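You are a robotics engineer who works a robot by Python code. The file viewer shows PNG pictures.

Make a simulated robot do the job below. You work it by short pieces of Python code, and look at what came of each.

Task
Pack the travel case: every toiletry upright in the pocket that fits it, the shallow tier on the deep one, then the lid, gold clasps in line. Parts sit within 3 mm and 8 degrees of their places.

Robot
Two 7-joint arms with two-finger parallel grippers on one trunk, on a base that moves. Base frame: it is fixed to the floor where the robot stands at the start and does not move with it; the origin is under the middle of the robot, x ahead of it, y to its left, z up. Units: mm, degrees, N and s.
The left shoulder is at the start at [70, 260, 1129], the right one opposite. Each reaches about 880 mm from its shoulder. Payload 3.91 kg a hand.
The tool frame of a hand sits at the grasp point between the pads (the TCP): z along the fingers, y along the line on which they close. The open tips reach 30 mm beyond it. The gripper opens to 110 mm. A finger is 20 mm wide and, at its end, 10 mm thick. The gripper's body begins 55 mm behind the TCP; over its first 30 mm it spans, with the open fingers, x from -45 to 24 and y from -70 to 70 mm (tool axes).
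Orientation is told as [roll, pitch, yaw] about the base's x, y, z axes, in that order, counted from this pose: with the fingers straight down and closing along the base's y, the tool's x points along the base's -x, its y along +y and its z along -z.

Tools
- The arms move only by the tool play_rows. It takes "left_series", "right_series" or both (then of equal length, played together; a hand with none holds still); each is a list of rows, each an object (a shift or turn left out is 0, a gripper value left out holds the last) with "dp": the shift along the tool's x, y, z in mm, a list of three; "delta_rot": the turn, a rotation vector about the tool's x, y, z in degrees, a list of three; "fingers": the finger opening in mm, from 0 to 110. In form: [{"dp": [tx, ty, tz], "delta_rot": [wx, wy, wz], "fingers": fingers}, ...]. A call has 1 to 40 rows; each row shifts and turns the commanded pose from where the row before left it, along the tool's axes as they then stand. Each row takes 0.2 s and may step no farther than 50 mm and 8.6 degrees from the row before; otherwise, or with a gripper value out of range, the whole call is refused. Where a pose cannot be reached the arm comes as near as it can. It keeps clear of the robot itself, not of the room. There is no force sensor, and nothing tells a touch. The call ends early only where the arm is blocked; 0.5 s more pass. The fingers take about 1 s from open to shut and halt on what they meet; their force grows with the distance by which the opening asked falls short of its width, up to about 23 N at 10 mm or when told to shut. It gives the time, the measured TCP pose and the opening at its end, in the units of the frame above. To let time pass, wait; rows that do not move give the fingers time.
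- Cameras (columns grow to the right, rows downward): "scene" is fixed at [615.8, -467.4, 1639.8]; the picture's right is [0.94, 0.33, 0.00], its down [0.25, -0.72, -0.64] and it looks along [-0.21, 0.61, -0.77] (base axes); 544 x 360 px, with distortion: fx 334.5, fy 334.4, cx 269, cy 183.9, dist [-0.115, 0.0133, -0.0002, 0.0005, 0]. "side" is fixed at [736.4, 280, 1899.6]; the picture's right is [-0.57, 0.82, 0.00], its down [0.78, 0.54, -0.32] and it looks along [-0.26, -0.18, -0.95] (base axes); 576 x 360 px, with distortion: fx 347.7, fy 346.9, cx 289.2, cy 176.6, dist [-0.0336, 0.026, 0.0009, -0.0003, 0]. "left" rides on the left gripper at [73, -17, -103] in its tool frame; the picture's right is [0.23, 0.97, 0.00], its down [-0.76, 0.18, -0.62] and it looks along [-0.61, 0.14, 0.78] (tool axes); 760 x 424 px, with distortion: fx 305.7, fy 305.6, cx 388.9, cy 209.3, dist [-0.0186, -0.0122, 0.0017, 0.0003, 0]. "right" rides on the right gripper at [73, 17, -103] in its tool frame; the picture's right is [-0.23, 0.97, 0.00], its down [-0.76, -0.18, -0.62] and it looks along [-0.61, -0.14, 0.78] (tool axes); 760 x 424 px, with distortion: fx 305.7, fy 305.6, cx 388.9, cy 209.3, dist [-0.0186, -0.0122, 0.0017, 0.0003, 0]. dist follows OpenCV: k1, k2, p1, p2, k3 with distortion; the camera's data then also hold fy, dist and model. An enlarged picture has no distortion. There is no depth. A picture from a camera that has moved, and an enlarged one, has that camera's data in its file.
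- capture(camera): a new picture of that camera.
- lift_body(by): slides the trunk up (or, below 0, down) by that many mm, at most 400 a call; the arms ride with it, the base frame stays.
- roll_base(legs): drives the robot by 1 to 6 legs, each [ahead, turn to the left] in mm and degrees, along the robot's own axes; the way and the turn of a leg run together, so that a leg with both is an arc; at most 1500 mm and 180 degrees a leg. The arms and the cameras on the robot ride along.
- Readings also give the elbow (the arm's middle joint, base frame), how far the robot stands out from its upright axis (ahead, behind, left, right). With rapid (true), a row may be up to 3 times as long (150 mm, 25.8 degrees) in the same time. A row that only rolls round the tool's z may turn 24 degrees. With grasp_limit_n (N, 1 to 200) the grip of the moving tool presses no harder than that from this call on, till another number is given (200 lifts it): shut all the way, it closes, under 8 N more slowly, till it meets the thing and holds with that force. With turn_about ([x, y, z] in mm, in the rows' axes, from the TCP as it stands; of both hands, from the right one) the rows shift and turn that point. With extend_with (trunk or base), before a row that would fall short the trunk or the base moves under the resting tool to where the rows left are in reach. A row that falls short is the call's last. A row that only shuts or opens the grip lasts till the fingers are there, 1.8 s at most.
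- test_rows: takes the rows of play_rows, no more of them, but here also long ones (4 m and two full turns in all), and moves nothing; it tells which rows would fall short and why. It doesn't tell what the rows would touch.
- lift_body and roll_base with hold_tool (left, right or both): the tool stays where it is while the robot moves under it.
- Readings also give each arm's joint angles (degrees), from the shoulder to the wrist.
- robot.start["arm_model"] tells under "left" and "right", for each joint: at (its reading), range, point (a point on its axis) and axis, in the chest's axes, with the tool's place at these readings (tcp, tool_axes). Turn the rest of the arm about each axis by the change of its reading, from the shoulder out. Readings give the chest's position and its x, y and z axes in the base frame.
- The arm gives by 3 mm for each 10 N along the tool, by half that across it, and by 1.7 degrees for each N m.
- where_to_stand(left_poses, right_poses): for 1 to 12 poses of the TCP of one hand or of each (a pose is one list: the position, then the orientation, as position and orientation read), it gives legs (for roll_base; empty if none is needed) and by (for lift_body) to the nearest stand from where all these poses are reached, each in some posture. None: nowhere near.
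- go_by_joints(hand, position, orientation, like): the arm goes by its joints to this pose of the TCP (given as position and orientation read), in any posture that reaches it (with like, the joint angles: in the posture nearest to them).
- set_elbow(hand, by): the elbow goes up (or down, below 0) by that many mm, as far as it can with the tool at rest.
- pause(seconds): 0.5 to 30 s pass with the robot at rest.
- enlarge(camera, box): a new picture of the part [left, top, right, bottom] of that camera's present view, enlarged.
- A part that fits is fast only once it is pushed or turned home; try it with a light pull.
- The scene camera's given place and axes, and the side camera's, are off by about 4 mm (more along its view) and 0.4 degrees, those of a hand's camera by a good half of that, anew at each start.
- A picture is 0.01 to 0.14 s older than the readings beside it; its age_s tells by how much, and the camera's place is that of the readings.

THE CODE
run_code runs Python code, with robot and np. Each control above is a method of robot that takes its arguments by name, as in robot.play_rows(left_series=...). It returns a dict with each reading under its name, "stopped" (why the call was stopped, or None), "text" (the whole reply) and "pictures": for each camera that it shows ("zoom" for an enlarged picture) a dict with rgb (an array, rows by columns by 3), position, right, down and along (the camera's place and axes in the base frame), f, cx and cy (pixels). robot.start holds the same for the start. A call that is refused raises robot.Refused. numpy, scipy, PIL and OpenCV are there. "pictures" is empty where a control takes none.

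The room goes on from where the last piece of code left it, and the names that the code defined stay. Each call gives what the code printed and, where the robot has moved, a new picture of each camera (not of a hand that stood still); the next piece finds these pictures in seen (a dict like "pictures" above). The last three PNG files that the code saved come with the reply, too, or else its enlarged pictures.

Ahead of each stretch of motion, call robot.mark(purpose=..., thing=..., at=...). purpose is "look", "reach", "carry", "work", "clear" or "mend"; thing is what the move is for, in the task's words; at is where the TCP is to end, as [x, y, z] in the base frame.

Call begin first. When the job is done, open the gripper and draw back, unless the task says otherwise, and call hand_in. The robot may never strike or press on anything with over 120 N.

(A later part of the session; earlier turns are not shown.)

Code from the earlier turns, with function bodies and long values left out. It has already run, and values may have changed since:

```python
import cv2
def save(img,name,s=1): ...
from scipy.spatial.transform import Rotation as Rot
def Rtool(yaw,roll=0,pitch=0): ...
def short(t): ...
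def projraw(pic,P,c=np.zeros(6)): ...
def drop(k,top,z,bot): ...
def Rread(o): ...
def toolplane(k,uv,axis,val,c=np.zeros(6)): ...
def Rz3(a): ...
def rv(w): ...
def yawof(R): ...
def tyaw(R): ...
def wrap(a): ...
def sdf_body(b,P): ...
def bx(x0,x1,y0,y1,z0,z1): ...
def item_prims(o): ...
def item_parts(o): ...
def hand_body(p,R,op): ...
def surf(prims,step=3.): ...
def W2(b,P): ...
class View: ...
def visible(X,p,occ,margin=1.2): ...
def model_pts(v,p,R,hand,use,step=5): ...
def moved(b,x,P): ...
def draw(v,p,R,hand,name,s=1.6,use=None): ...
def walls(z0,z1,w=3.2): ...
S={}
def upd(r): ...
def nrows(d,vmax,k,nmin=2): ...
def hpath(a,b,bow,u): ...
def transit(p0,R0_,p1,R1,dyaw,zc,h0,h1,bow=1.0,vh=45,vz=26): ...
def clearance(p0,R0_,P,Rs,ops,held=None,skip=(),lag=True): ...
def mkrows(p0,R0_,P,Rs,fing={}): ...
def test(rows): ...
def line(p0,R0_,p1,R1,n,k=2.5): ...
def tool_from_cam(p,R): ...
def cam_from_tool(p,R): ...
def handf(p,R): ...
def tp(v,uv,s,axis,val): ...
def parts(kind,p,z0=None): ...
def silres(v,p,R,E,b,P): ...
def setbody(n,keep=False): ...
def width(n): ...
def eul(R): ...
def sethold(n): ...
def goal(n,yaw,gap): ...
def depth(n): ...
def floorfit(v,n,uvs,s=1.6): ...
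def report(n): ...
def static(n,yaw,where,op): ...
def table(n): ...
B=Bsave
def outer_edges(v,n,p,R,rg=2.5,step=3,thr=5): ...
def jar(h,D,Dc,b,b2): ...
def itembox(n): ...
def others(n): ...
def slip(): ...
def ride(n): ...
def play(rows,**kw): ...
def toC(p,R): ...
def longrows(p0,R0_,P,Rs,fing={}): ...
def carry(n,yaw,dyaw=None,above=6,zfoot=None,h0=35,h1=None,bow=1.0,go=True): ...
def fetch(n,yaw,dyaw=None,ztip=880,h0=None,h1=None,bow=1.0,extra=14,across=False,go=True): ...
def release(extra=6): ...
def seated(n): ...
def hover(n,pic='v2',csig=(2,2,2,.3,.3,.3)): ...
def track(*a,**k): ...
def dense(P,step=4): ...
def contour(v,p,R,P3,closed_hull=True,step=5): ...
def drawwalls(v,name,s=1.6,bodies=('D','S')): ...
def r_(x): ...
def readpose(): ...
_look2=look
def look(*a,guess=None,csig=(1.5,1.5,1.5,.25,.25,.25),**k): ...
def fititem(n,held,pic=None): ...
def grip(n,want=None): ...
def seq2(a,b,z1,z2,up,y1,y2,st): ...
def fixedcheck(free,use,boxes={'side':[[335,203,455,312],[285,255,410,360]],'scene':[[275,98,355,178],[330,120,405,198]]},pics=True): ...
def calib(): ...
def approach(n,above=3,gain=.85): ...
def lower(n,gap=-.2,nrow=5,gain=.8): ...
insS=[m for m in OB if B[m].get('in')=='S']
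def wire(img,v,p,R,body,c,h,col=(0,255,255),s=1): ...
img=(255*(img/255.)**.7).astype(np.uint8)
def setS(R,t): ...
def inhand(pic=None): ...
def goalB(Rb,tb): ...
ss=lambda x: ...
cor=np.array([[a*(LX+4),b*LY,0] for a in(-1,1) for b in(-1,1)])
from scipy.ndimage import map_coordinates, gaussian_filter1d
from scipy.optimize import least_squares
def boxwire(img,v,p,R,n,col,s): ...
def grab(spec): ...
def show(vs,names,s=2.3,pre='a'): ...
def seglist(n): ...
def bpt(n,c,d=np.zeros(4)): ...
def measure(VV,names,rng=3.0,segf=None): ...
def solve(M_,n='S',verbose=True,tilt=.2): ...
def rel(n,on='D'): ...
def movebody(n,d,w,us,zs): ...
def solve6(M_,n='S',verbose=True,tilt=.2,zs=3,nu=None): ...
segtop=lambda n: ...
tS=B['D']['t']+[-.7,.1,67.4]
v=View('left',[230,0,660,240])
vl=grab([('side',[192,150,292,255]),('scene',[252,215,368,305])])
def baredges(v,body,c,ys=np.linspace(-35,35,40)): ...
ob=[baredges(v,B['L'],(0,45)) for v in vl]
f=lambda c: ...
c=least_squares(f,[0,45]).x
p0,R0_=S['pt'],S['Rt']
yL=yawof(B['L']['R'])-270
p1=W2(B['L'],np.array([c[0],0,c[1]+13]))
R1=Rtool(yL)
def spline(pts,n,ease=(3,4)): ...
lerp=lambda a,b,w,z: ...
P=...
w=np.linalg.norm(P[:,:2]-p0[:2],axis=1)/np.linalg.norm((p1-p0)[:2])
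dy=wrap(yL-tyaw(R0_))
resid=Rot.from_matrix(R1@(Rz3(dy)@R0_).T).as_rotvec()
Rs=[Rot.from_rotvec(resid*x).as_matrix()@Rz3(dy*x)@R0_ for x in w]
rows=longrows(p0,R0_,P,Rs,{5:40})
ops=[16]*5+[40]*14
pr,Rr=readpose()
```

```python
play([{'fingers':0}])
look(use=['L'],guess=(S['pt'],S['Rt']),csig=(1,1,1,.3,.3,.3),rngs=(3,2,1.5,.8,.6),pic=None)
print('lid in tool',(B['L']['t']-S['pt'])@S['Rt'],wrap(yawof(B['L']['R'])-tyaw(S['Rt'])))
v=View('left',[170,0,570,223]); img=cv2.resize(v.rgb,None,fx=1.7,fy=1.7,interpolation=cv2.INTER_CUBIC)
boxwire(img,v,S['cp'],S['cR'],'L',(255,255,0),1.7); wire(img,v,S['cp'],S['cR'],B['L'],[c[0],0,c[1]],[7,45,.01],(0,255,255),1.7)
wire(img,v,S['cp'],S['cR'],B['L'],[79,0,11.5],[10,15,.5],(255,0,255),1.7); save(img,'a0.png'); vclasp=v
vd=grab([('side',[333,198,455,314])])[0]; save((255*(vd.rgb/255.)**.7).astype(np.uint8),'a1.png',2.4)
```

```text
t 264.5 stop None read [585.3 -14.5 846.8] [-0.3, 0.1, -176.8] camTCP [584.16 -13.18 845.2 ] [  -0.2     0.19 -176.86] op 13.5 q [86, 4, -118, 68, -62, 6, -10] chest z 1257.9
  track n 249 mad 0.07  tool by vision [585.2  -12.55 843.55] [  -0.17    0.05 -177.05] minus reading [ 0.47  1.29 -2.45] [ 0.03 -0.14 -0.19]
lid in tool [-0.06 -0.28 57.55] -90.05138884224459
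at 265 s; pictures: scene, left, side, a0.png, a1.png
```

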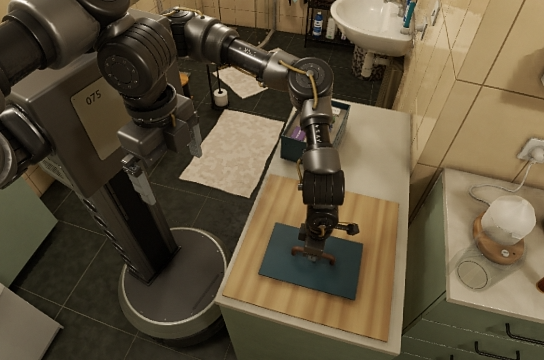

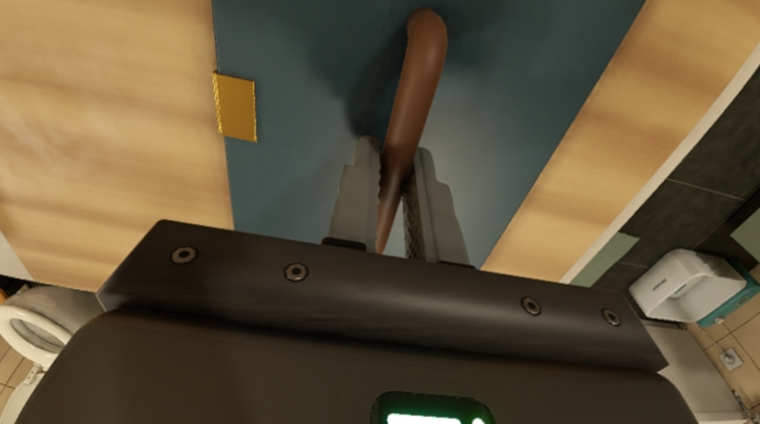

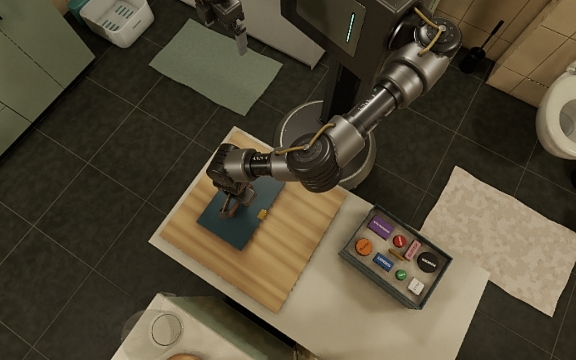

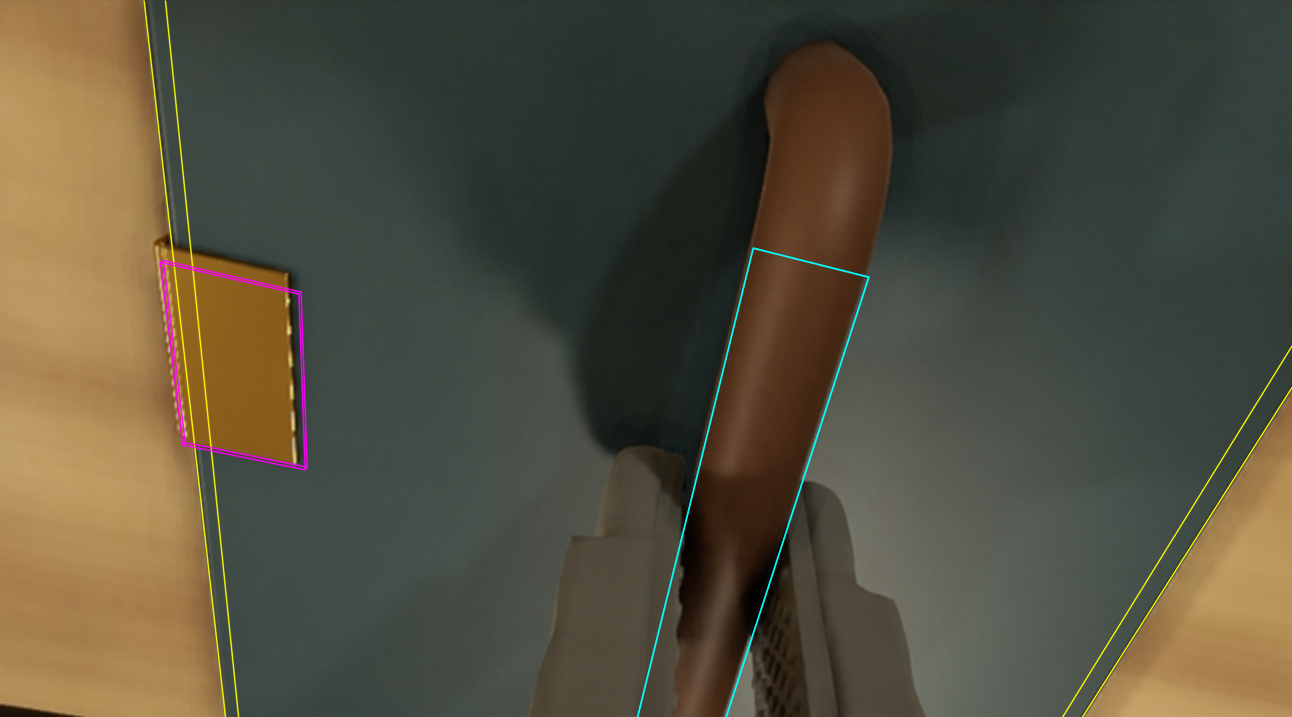

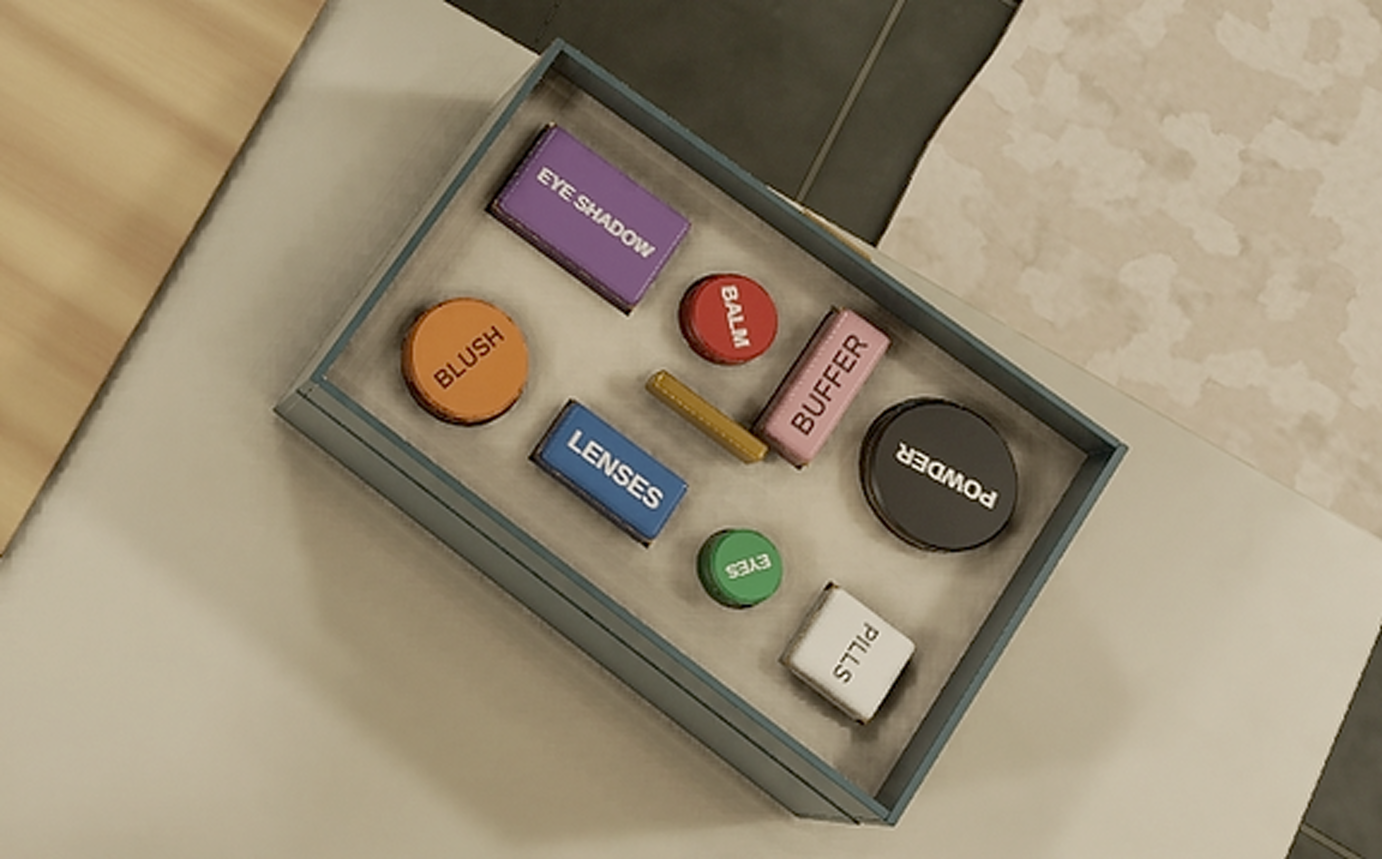

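```python
S['pt']=S['pt']-S['Rt'][:,0]*2.1; sethold('L')
S['lview']=View('left',[170,0,570,223])
p0,R0_=S['pt'],S['Rt']; zrim=B['S']['t'][2]+41.4
cT=(B['S']['t'][:2]+B['D']['t'][:2])/2
p1,R1=goalB(Rz3(yawof(B['S']['R'])),np.r_[B['S']['t'][:2],zrim+9])
P=spline([p0,lerp(p0,p1,0,865),lerp(p0,p1,.04,900),lerp(p0,p1,.17,945),lerp(p0,p1,.36,972),lerp(p0,p1,.6,976),lerp(p0,p1,.9,972),lerp(p0,p1,.99,962),p1],21,ease=(4,6))
w=np.linalg.norm(P[:,:2]-p0[:2],axis=1)/np.linalg.norm((p1-p0)[:2]); dy=wrap(tyaw(R1)-tyaw(R0_)); resid=Rot.from_matrix(R1@(Rz3(dy)@R0_).T).as_rotvec()
Rs=[Rot.from_rotvec(resid*x).as_matrix()@Rz3(dy*x)@R0_ for x in w]
ext=np.array([p+(S['ht']+cor@S['hR'].T)@R.T for p,R in zip(P,Rs)])
print(np.c_[P,w*dy,ext[...,1].max(1),ext[...,2].min(1)].round(1))
rows=longrows(p0,R0_,P,Rs); print(max(np.linalg.norm(r['dp']) for r in rows),max(np.linalg.norm(r['delta_rot']) for r in rows))
t=test(rows+[{'dp':[0,0,15]}]); print(t)
bad=[(e[:,1].max()>300 and e[:,2].min()<zrim+8.5) for e in ext]
if t=='ok' and not any(bad):
    robot.mark(purpose='carry',thing='lid',at=(p1-[0,0,14]).round().tolist())
    r=play(rows); S['goal']=(p1,R1)
    pr,Rr=readpose(); S['pt'],S['Rt']=pr,Rr; ride('L'); rel('L','S')
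    v=View('left',[170,0,570,223]); save(np.vstack([S['lview'].rgb,v.rgb]),'b0.png')
    VV=grab([('scene',[268,112,358,172]),('scene',[275,80,365,140]),('side',[333,198,429,258]),('side',[333,238,429,298]),('side',[365,255,461,315])])
    show([VV[0],VV[4]],'SL')
```

```text
in hand [ 2.04 -0.28 57.55] yaw -90.05 tilt [0.05 0.17]
[[583.1 -12.7 848.8   0.   86.  791.3]
 [583.1 -12.7 862.9   0.   86.  805.4]
 [581.4  -5.6 884.2   1.2  95.8 826.6]
 [576.7  14.4 908.3   4.6 123.1 850.7]
 [570.2  41.5 929.7   9.3 159.7 872.2]
 [563.   71.8 945.9  14.5 199.8 888.3]
 [555.4 103.8 958.7  20.  240.7 901.1]
 [547.5 136.7 968.3  25.7 281.6 910.8]
 [539.5 170.6 972.5  31.5 322.4 915. ]
 [531.3 204.9 974.3  37.4 361.8 916.8]
 [523.2 239.1 975.5  43.3 399.6 918. ]
 [515.  273.3 976.   49.1 435.8 918.4]
 [506.8 307.6 975.8  55.  470.2 918.3]
 [498.7 341.8 975.3  60.9 502.9 917.7]
 [490.5 376.1 974.2  66.8 533.9 916.7]
 [483.1 407.2 972.9  72.1 560.6 915.4]
 [477.1 432.5 971.3  76.5 581.4 913.7]
 [472.5 451.9 967.9  79.8 596.8 910.3]
 [469.3 465.2 963.3  82.1 606.9 905.7]
 [467.9 471.1 957.6  83.1 611.4 900.1]
 [467.6 472.4 955.3  83.3 612.4 897.8]]
35.39294384400309 5.889032116772972
ok
t 269.6 stop None read [466.8 470.5 956.5] [-0.3, -0.2, -93.6] camTCP [468.05 470.83 954.45] [ -0.16  -0.15 -93.55] op 13.4 q [106, 81, -118, 109, -78, -1, 34] chest z 1260.6
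L minus S [-0.88 -0.49 50.25] rot [-0.27  0.11 -0.07]
at 270 s; pictures: scene, left, side, b0.png, a0.png, a1.png
```

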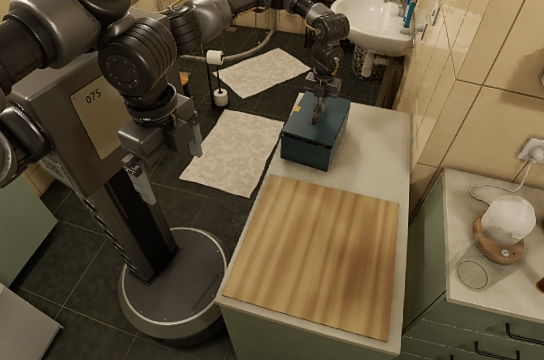

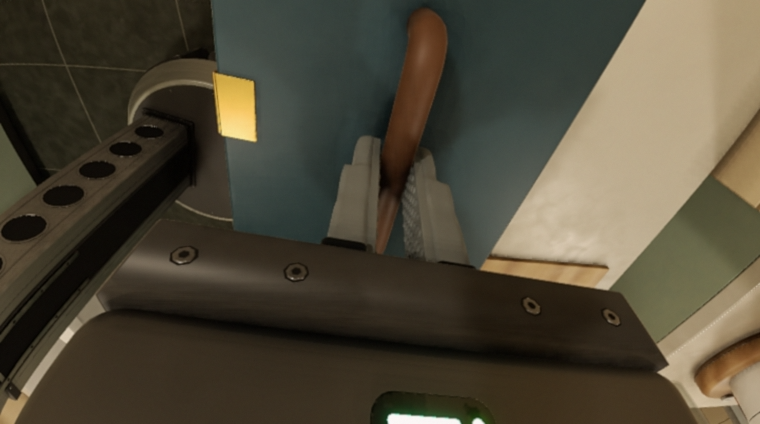

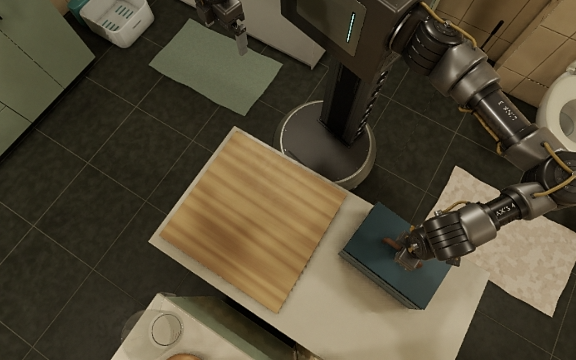

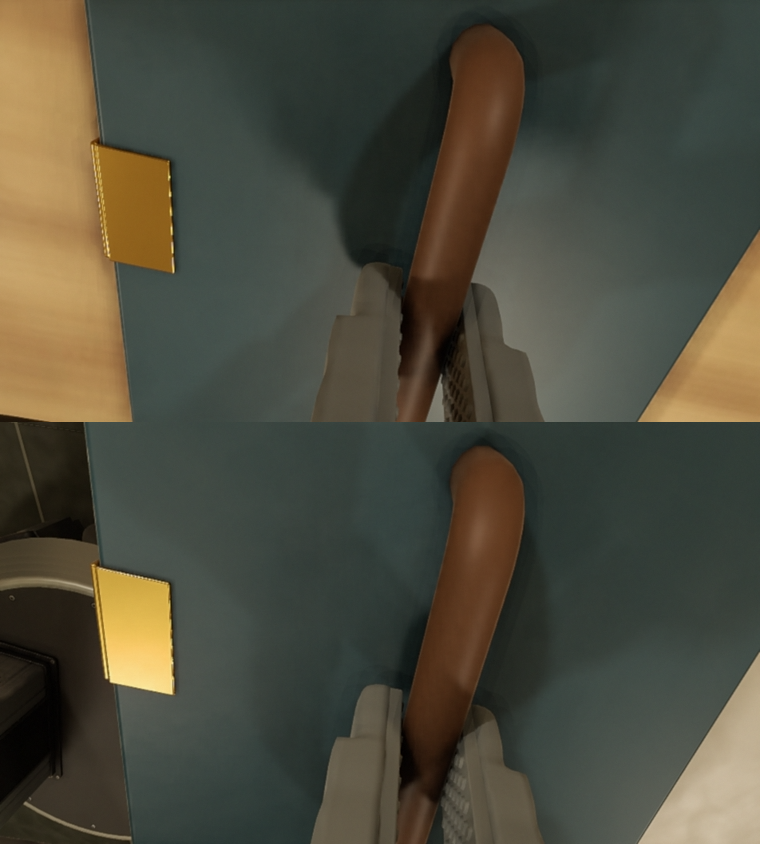

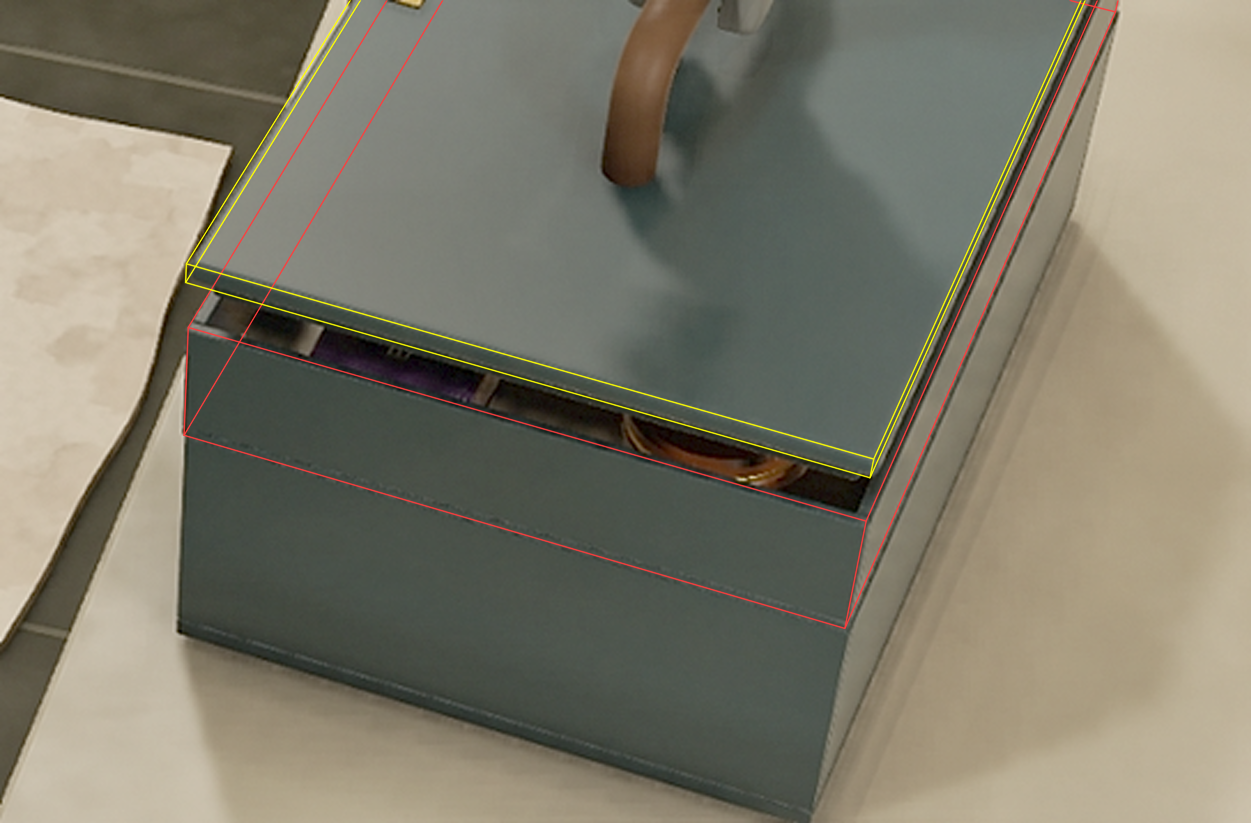

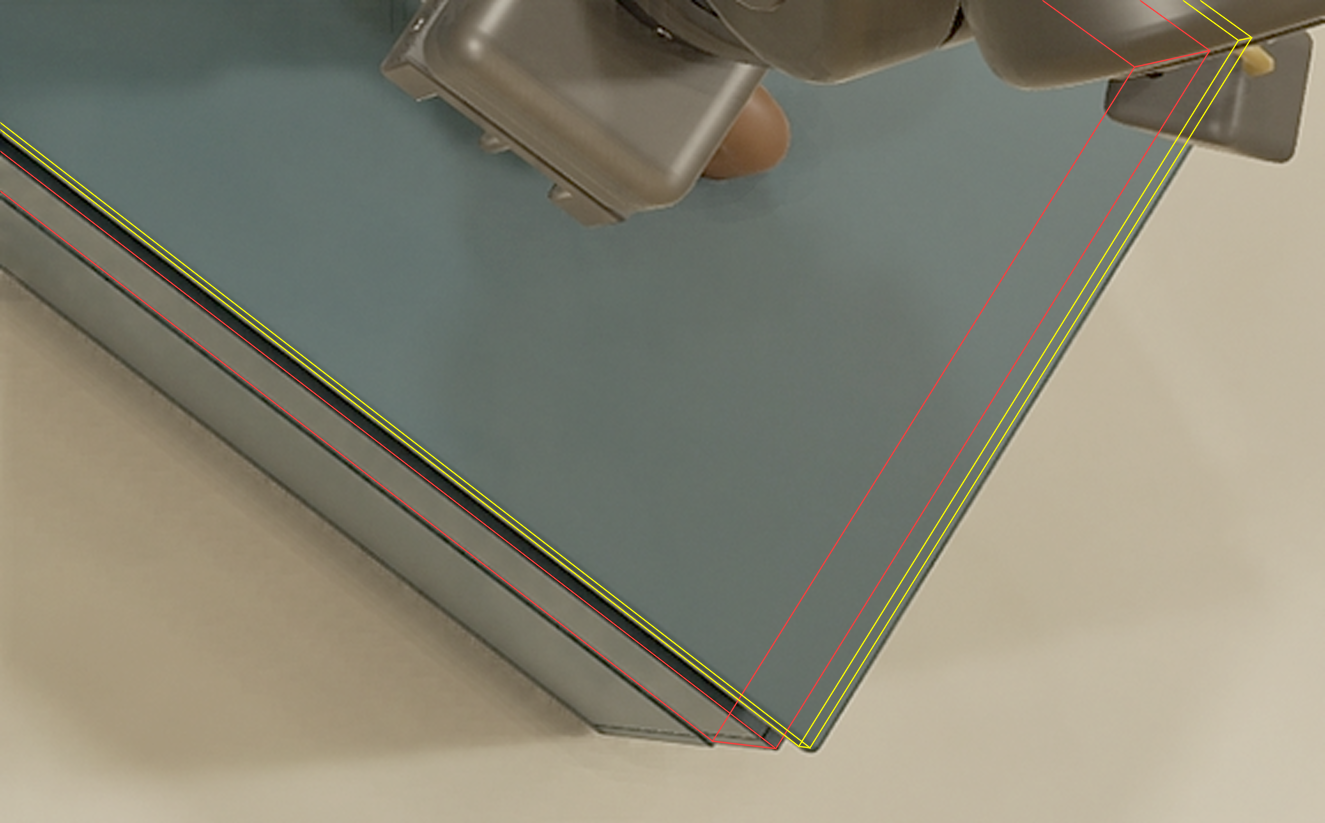

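```python
def segL(n):
    L=[]
    ay=lambda sx,top,rs:[((sx,r0,top),(sx,r1,top)) for r0,r1 in rs]
    ax=lambda sy,top,rs:[((r0,sy,top),(r1,sy,top)) for r0,r1 in rs]
    R3=[(-.92,-.35),(-.3,.3),(.35,.92)]; R2=[(-.9,-.05),(.05,.9)]
    for a,b in ax(-1,1,[(-.9,-.45),(-.4,.3)]): L+=[('side',a,b,(0,-1,0),1)]
    for a,b in ax(-1,1,[(-.92,-.6)]): L+=[('scene',a,b,(0,-1,0),1)]
    for a,b in ax(1,1,R2): L+=[('side',a,b,(0,1,0),1),('scene',a,b,(0,0,1),1)]
    for a,b in ay(-1,0,R3): L+=[('side',a,b,(-1,0,0),-1),('scene',a,b,(-1,0,0),-1)]
    for a,b in ay(1,1,[(.5,.92)]): L+=[('side',a,b,(1,0,0),-1),('scene',a,b,(1,0,0),-1)]
    for a,b in ay(1,1,[(-.6,-.2)]): L+=[('scene',a,b,(1,0,0),1)]
    return L
def fitL(verbose=False,segf=segL,tilt=.3):
    for it in range(3):
        M_=measure(VV,'L',segf=segf,rng=4.5 if it==0 else 3); Rb,tb=solve6(M_,'L',verbose=verbose and it==2,tilt=tilt); B['L']['R'],B['L']['t']=Rb,tb
    return rel('L','S')
fitL(True)
M_=measure(VV,'S',segf=lambda n:[s for s in segtop(n) if not(s[1][1]==-1 and s[2][1]==-1 and s[1][2]==1)],rng=3); Rb,tb=solve6(M_,'S',verbose=False)
show([VV[1],VV[2],VV[3]],'L')
```

```text
d [ 0.72  0.08  0.58  0.47 -0.19 -0.01] sd [0.14 0.59 0.5  0.13 0.23 0.09] rms 1.08 n 16
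d [-0.04  0.55 -0.53  0.   -0.06 -0.08] sd [0.12 0.17 0.31 0.09 0.18 0.08] rms 1.11 n 15
L side (-0.9, -1, 1) (-0.45, -1, 1) off 1.60 g 62.2 res -0.03
L side (-0.4, -1, 1) (0.3, -1, 1) off 1.40 g 59.7 res 0.07
L scene (-0.92, -1, 1) (-0.6, -1, 1) off 0.90 g 1.9 res -0.03
L scene (-0.9, 1, 1) (-0.05, 1, 1) off -0.40 g 6.5 res 0.37
L scene (0.05, 1, 1) (0.9, 1, 1) off 2.90 g 14.6 res -3.16
L side (-1, -0.92, 0) (-1, -0.35, 0) off -0.00 g 40.9 res 0.48
L scene (-1, -0.92, 0) (-1, -0.35, 0) off 0.70 g 23.8 res -0.22
L side (-1, -0.3, 0) (-1, 0.3, 0) off -0.10 g 39.7 res 0.60
L scene (-1, -0.3, 0) (-1, 0.3, 0) off 1.00 g 36.7 res -0.34
L side (-1, 0.35, 0) (-1, 0.92, 0) off 0.10 g 38.7 res 0.41
L scene (-1, 0.35, 0) (-1, 0.92, 0) off 1.20 g 37.1 res -0.36
L side (1, 0.5, 1) (1, 0.92, 1) off 1.10 g 22.5 res -0.12
L scene (1, 0.5, 1) (1, 0.92, 1) off -0.80 g 23.9 res 1.22
L scene (1, -0.6, 1) (1, -0.2, 1) off 0.30 g 47.0 res 0.26
d [-0.05  0.16 -0.2  -0.05 -0.05  0.01] sd [0.13 0.15 0.31 0.1  0.18 0.08] rms 0.95 n 14
L minus S [-0.25  0.3  50.1 ] rot [ 0.15 -0.2  -0.14]
d [ 0.01 -0.56  1.71 -0.19  0.48  0.05] sd [0.17 0.18 0.49 0.21 0.2  0.05] rms 0.22 n 14
at 270 s; pictures: a0.png, a1.png, a2.png
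```

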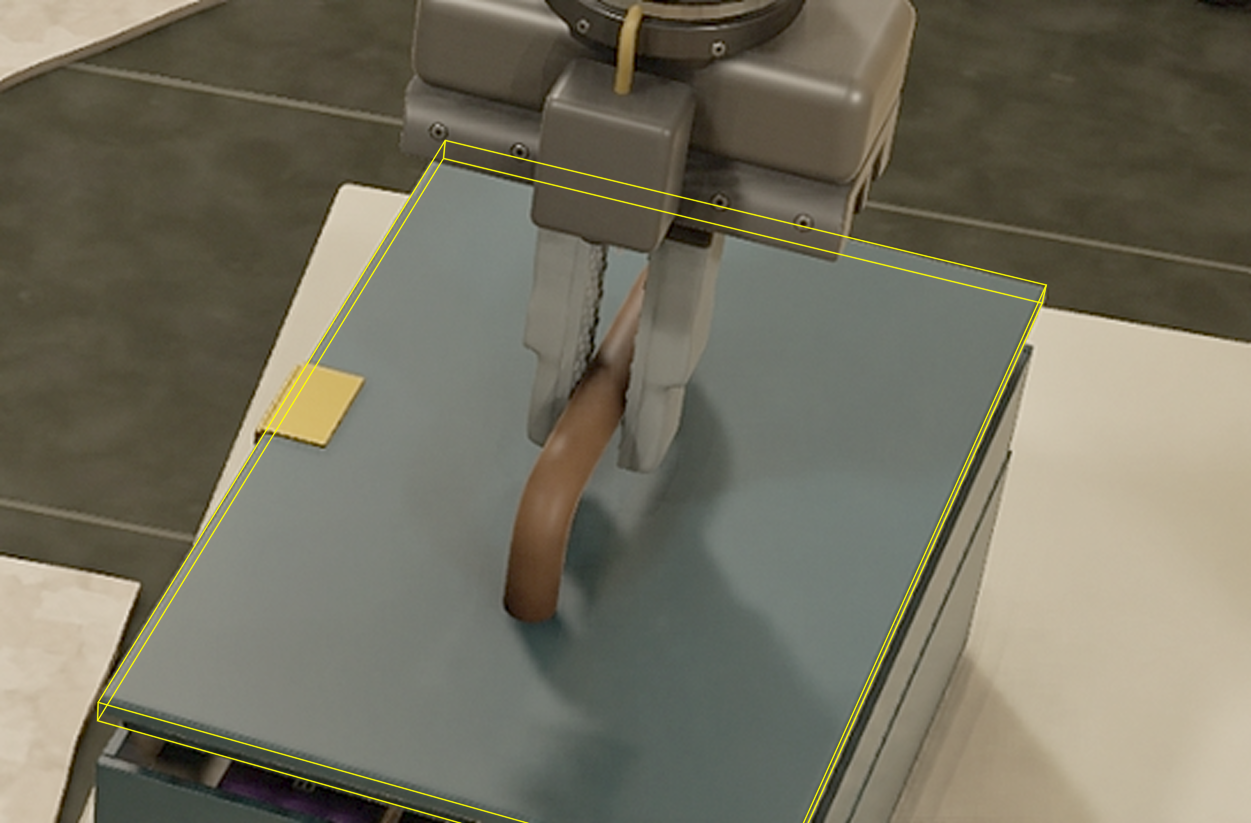

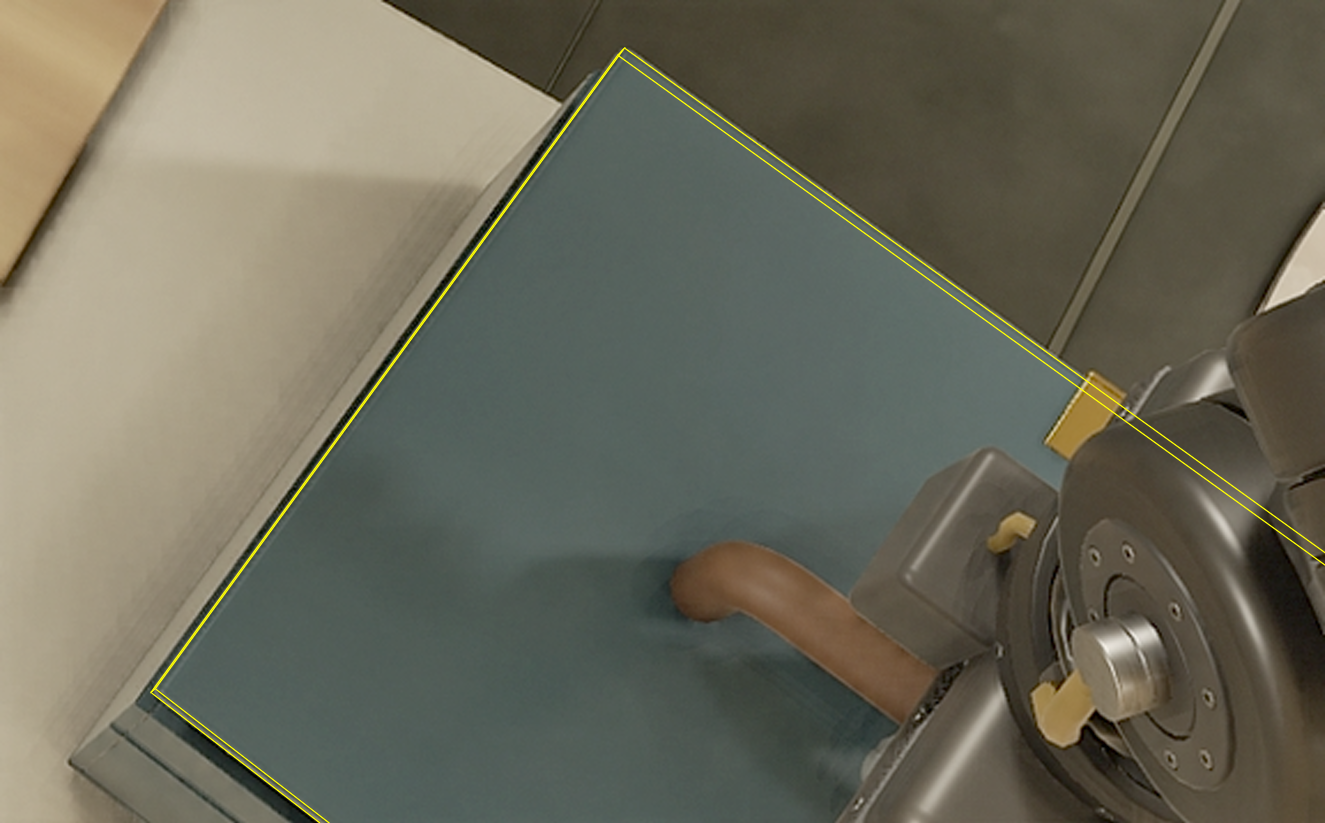

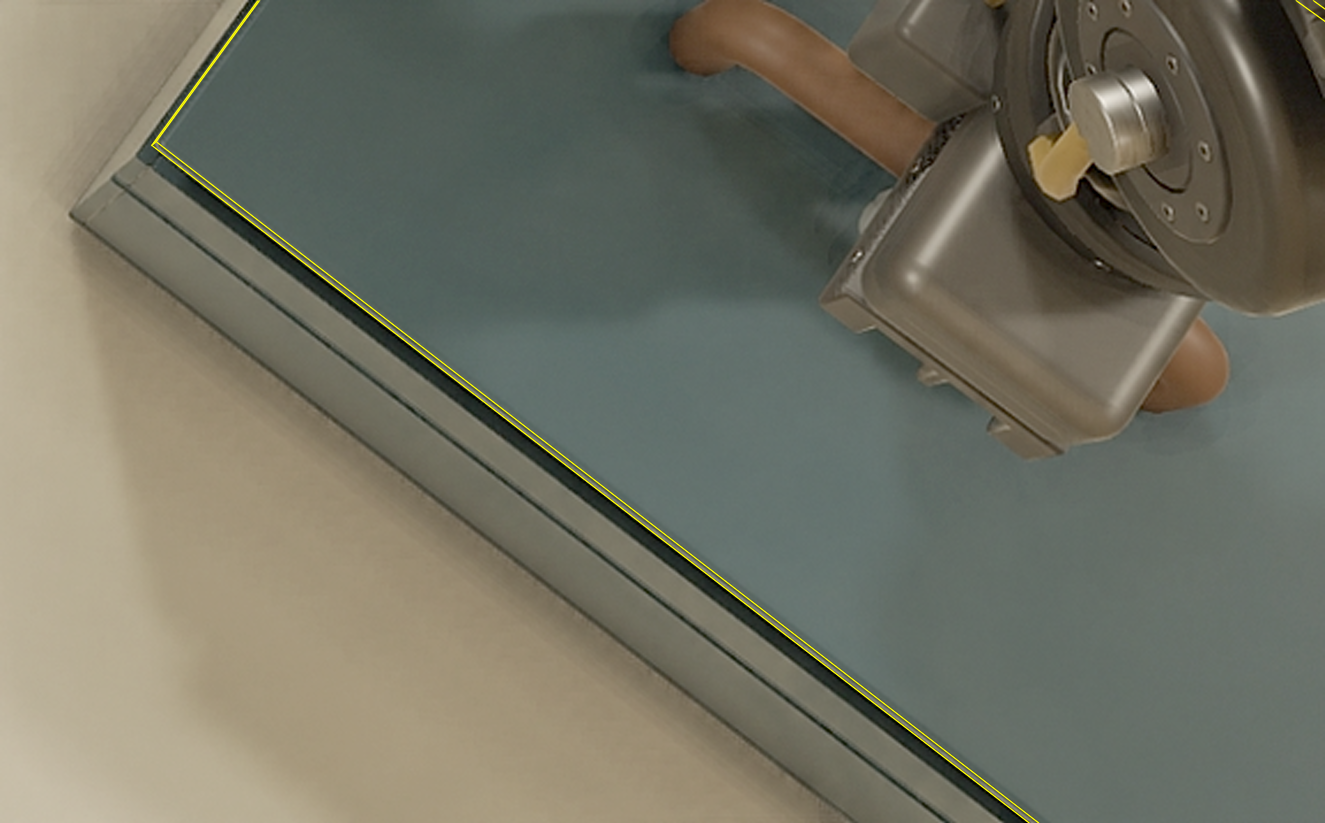

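```python
def segL2(n):
    L=[s for s in segL(n) if not (s[1][1]==1 and s[2][1]==1) and not (s[0]=='scene' and s[1][1]==-1 and s[2][1]==-1)]
    for r0,r1 in [(-.9,-.05),(.05,.9)]: L+=[('side',(r0,1,0),(r1,1,0),(0,1,0),-1),('scene',(r0,1,0),(r1,1,0),(0,0,-1),-1)]
    L+=[('scene',(-.92,-1,1),(-.45,-1,1),(0,-1,0),-1)]
    return L
fitL(True,segL2)
pr,Rr=readpose(); print('by reading',pr+Rr@S['ht']-B['S']['t'],Rot.from_matrix(Rr@S['hR']@B['S']['R'].T).as_rotvec(degrees=True))
```

```text
d [-0.1   0.27 -0.51 -0.41  0.12  0.12] sd [0.12 0.11 0.25 0.08 0.17 0.07] rms 0.45 n 16
d [-0.01 -0.    0.05 -0.01  0.07  0.01] sd [0.12 0.1  0.23 0.08 0.16 0.07] rms 0.33 n 16
L side (-0.9, -1, 1) (-0.45, -1, 1) off 1.50 g 62.3 res -0.15
L side (-0.4, -1, 1) (0.3, -1, 1) off 1.50 g 59.8 res -0.19
L side (-1, -0.92, 0) (-1, -0.35, 0) off 0.10 g 40.7 res 0.46
L scene (-1, -0.92, 0) (-1, -0.35, 0) off 0.90 g 25.3 res -0.36
L side (-1, -0.3, 0) (-1, 0.3, 0) off -0.00 g 39.8 res 0.60
L scene (-1, -0.3, 0) (-1, 0.3, 0) off 1.10 g 36.8 res -0.36
L side (-1, 0.35, 0) (-1, 0.92, 0) off -0.00 g 38.9 res 0.64
L scene (-1, 0.35, 0) (-1, 0.92, 0) off 1.20 g 37.2 res -0.25
L side (1, 0.5, 1) (1, 0.92, 1) off 1.00 g 22.5 res 0.02
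L scene (1, 0.5, 1) (1, 0.92, 1) off 0.20 g 23.6 res 0.26
L scene (1, -0.6, 1) (1, -0.2, 1) off 0.50 g 46.9 res 0.17
L side (-0.9, 1, 0) (-0.05, 1, 0) off 1.60 g 23.8 res -0.25
L scene (-0.9, 1, 0) (-0.05, 1, 0) off -0.10 g 14.5 res -0.24
L side (0.05, 1, 0) (0.9, 1, 0) off 1.50 g 24.4 res -0.13
L scene (0.05, 1, 0) (0.9, 1, 0) off -0.80 g 10.1 res 0.54
L scene (-0.92, -1, 1) (-0.45, -1, 1) off 0.80 g 23.7 res 0.16
d [-0.01  0.02 -0.03  0.    0.03  0.01] sd [0.12 0.11 0.24 0.08 0.17 0.07] rms 0.34 n 16
L minus S [-0.38  0.58 49.62] rot [-0.27  0.02 -0.01]
by reading [-0.88 -0.49 50.25] [-0.27  0.11 -0.07]
at 270 s; pictures: none, as the robot has not moved
```

```python
SPECL=[('scene',[268,112,358,172]),('scene',[275,80,365,140]),('side',[333,198,429,258]),('side',[333,238,429,298]),('side',[365,255,461,315])]
movebody('L',[.2,-.15,-10.2],[.1,0,0],[1,1,1,1],[.25,.6,.88,1])
VV=grab(SPECL)
segL3=lambda n:[s for s in segL2(n) if not (s[0]=='side' and s[1][2]==0) and not (s[0]=='scene' and s[1][0]==-1 and s[2][0]==-1)]
fitL(True,segL3)
pr,Rr=readpose(); print('by reading',pr+Rr@S['ht']-B['S']['t'],Rot.from_matrix(Rr@S['hR']@B['S']['R'].T).as_rotvec(degrees=True))
show([VV[0],VV[1],VV[4]],'')
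```

```text
t 270.8 stop None read [467.9 470.3 945.3] [-0.3, -0.2, -93.6] camTCP [467.8  470.23 943.19] [ -0.27  -0.05 -93.51] op 13.4 q [104, 80, -118, 108, -76, -2, 34] chest z 1260.6
  read moved [  0.42  -0.4  -11.23] [0.05 0.05 0.02] asked [  0.2   -0.25 -10.2 ] [0.1, 0, 0]
d [ 1.87 -2.01  2.04  0.36  0.13 -0.09] sd [0.24 0.17 0.27 0.09 0.21 0.12] rms 0.49 n 8
d [0.04 0.   0.   0.03 0.11 0.03] sd [0.27 0.18 0.27 0.08 0.21 0.14] rms 0.48 n 8
L side (-0.9, -1, 1) (-0.45, -1, 1) off 1.40 g 58.1 res -0.13
L side (-0.4, -1, 1) (0.3, -1, 1) off 1.10 g 57.8 res 0.14
L side (1, 0.5, 1) (1, 0.92, 1) off 1.60 g 21.2 res -0.66
L scene (1, 0.5, 1) (1, 0.92, 1) off -0.80 g 19.0 res 1.21
L scene (1, -0.6, 1) (1, -0.2, 1) off 0.60 g 47.5 res 0.03
L scene (-0.9, 1, 0) (-0.05, 1, 0) off -0.30 g 18.5 res -0.08
L scene (0.05, 1, 0) (0.9, 1, 0) off -0.40 g 14.9 res 0.09
L scene (-0.92, -1, 1) (-0.45, -1, 1) off 1.10 g 35.7 res -0.02
d [ 0.06 -0.06  0.09  0.01  0.03  0.01] sd [0.29 0.19 0.26 0.08 0.21 0.16] rms 0.49 n 8
L minus S [ 1.79 -1.64 41.56] rot [ 0.23  0.28 -0.06]
by reading [-0.51 -0.84 39.02] [-0.22  0.16 -0.05]
at 271 s; pictures: scene, left, side, a0.png, a1.png, a2.png
```

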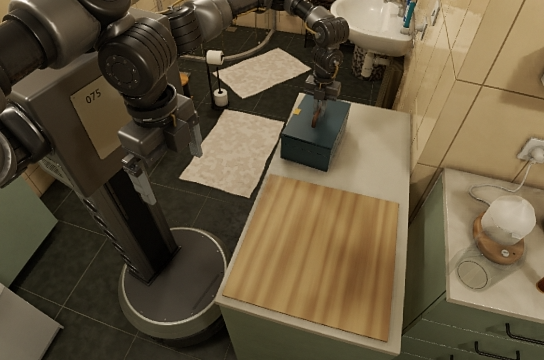

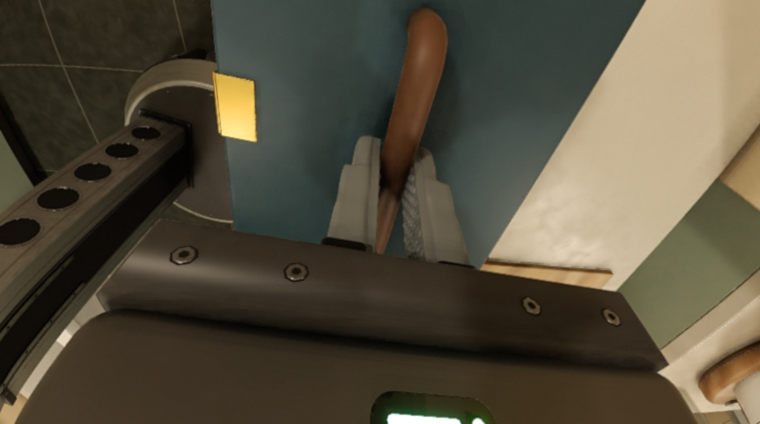

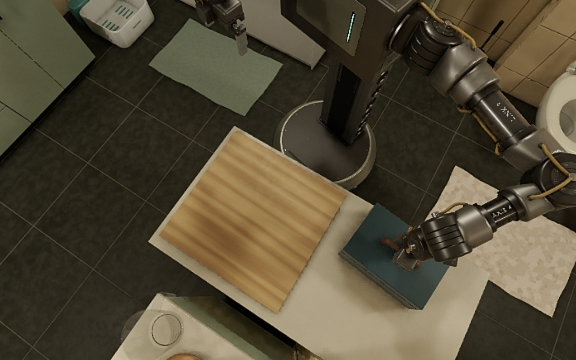

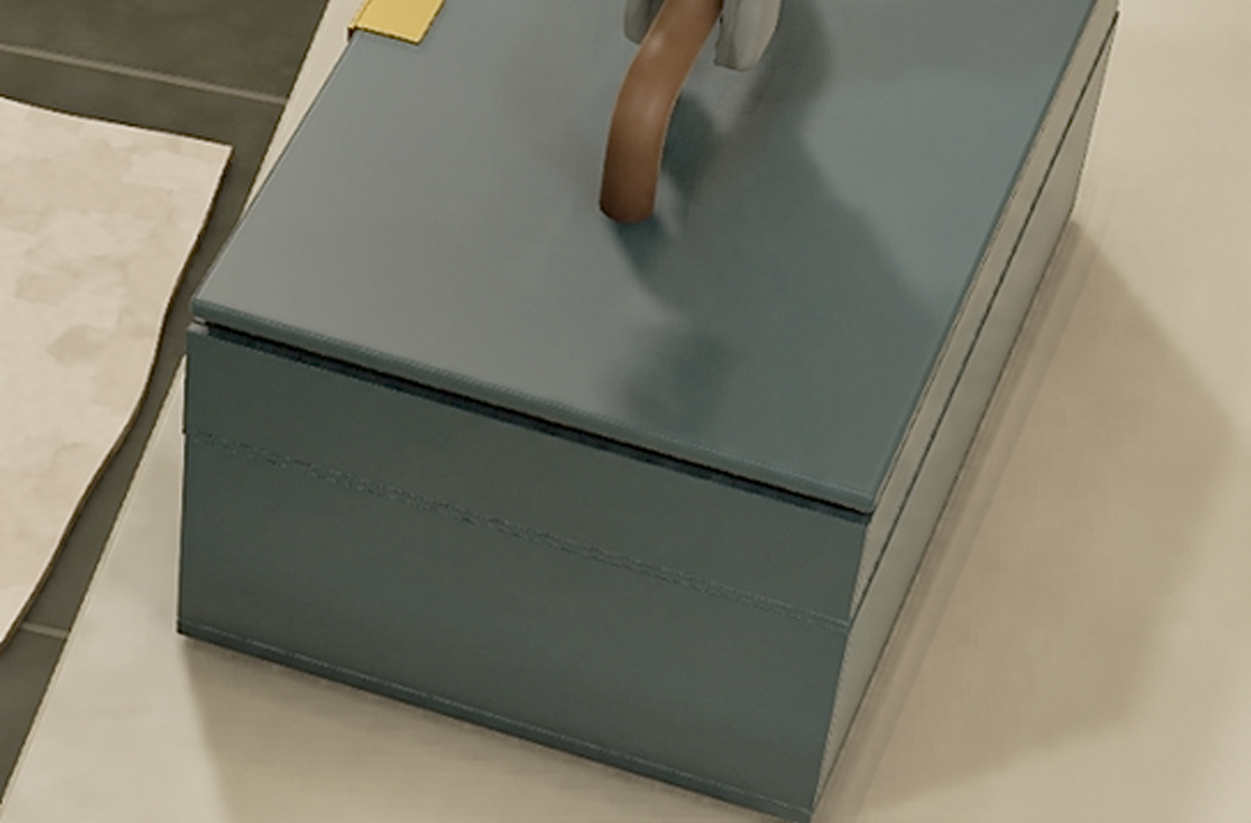

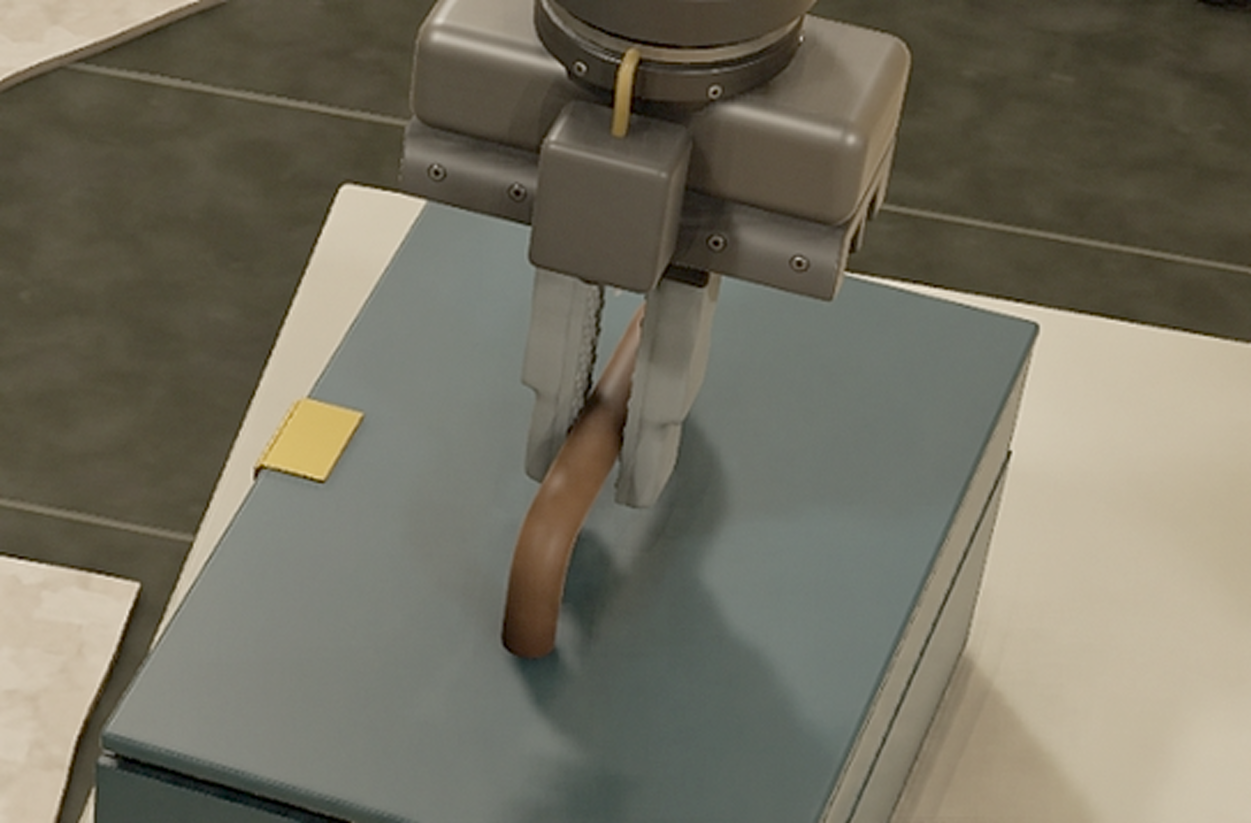

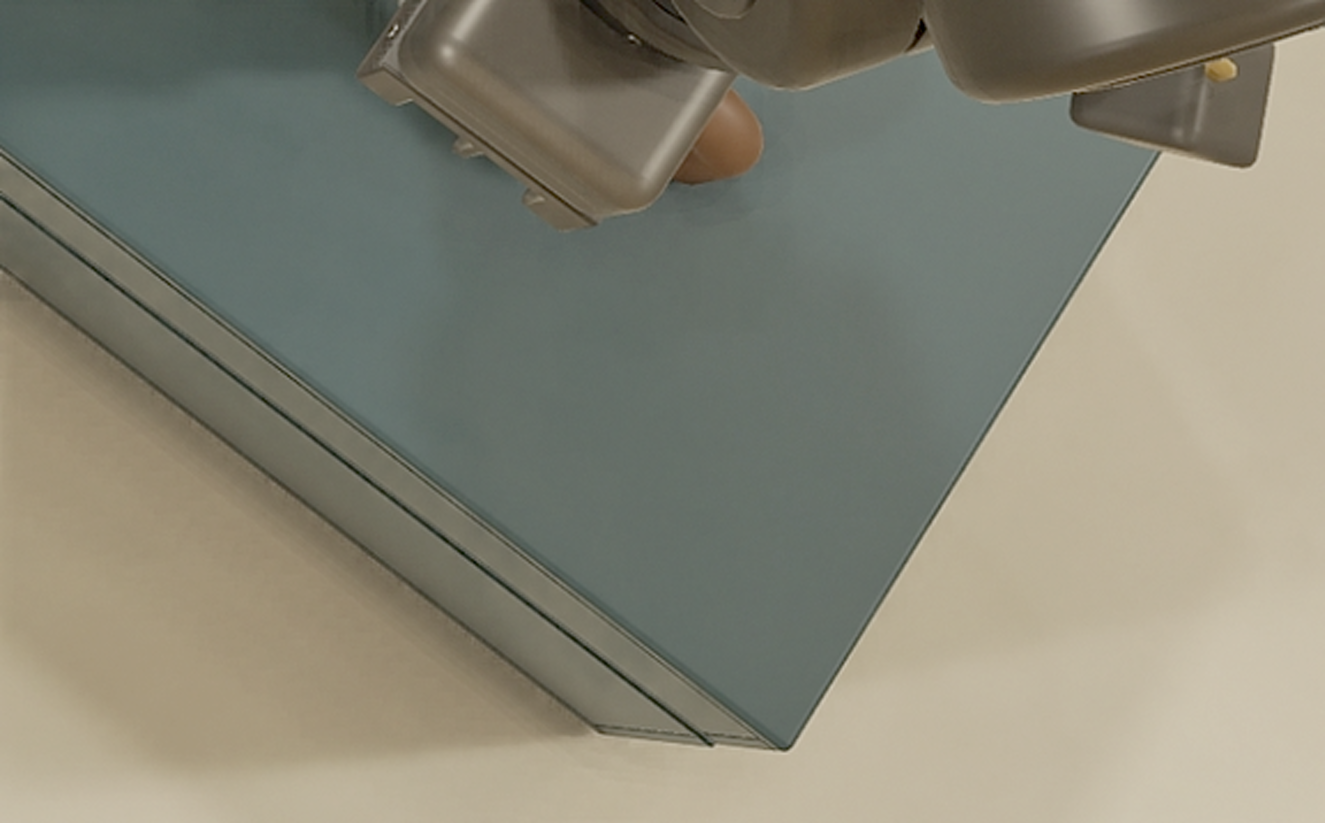

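```python
B['L']['R']=rv([-.22,.05,0])@B['S']['R']; B['L']['t']=B['S']['t']+[0,.2,38.7]
robot.mark(purpose='work',thing='lid',at=(pr-[0,0,3]).round().tolist())
movebody('L',[0,0,-5.0],[.1,0,0],[1,1,1,1],[.3,.7,1,1])
VV=grab(SPECL)
pr,Rr=readpose(); print('by reading',pr+Rr@S['ht']-B['S']['t'],Rot.from_matrix(Rr@S['hR']@B['S']['R'].T).as_rotvec(degrees=True))
v=View('left',[170,0,570,223]); save(np.vstack([S['lview'].rgb,v.rgb]),'b0.png')
show([VV[0],VV[4]],'')
```

```text
t 271.8 stop None read [466.7 470.1 942. ] [-0.3, 0.2, -93.5] camTCP [467.83 469.98 941.46] [ -0.31   0.35 -93.47] op 13.4 q [104, 80, -118, 108, -76, -2, 35] chest z 1260.6
  read moved [-0.59 -0.23 -2.51] [ 0.4  -0.01  0.07] asked [ 0.  -0.1 -5. ] [0.1, 0, 0]
by reading [-1.09 -0.66 36.52] [0.19 0.15 0.02]
at 272 s; pictures: scene, left, side, b0.png, a0.png, a1.png
```

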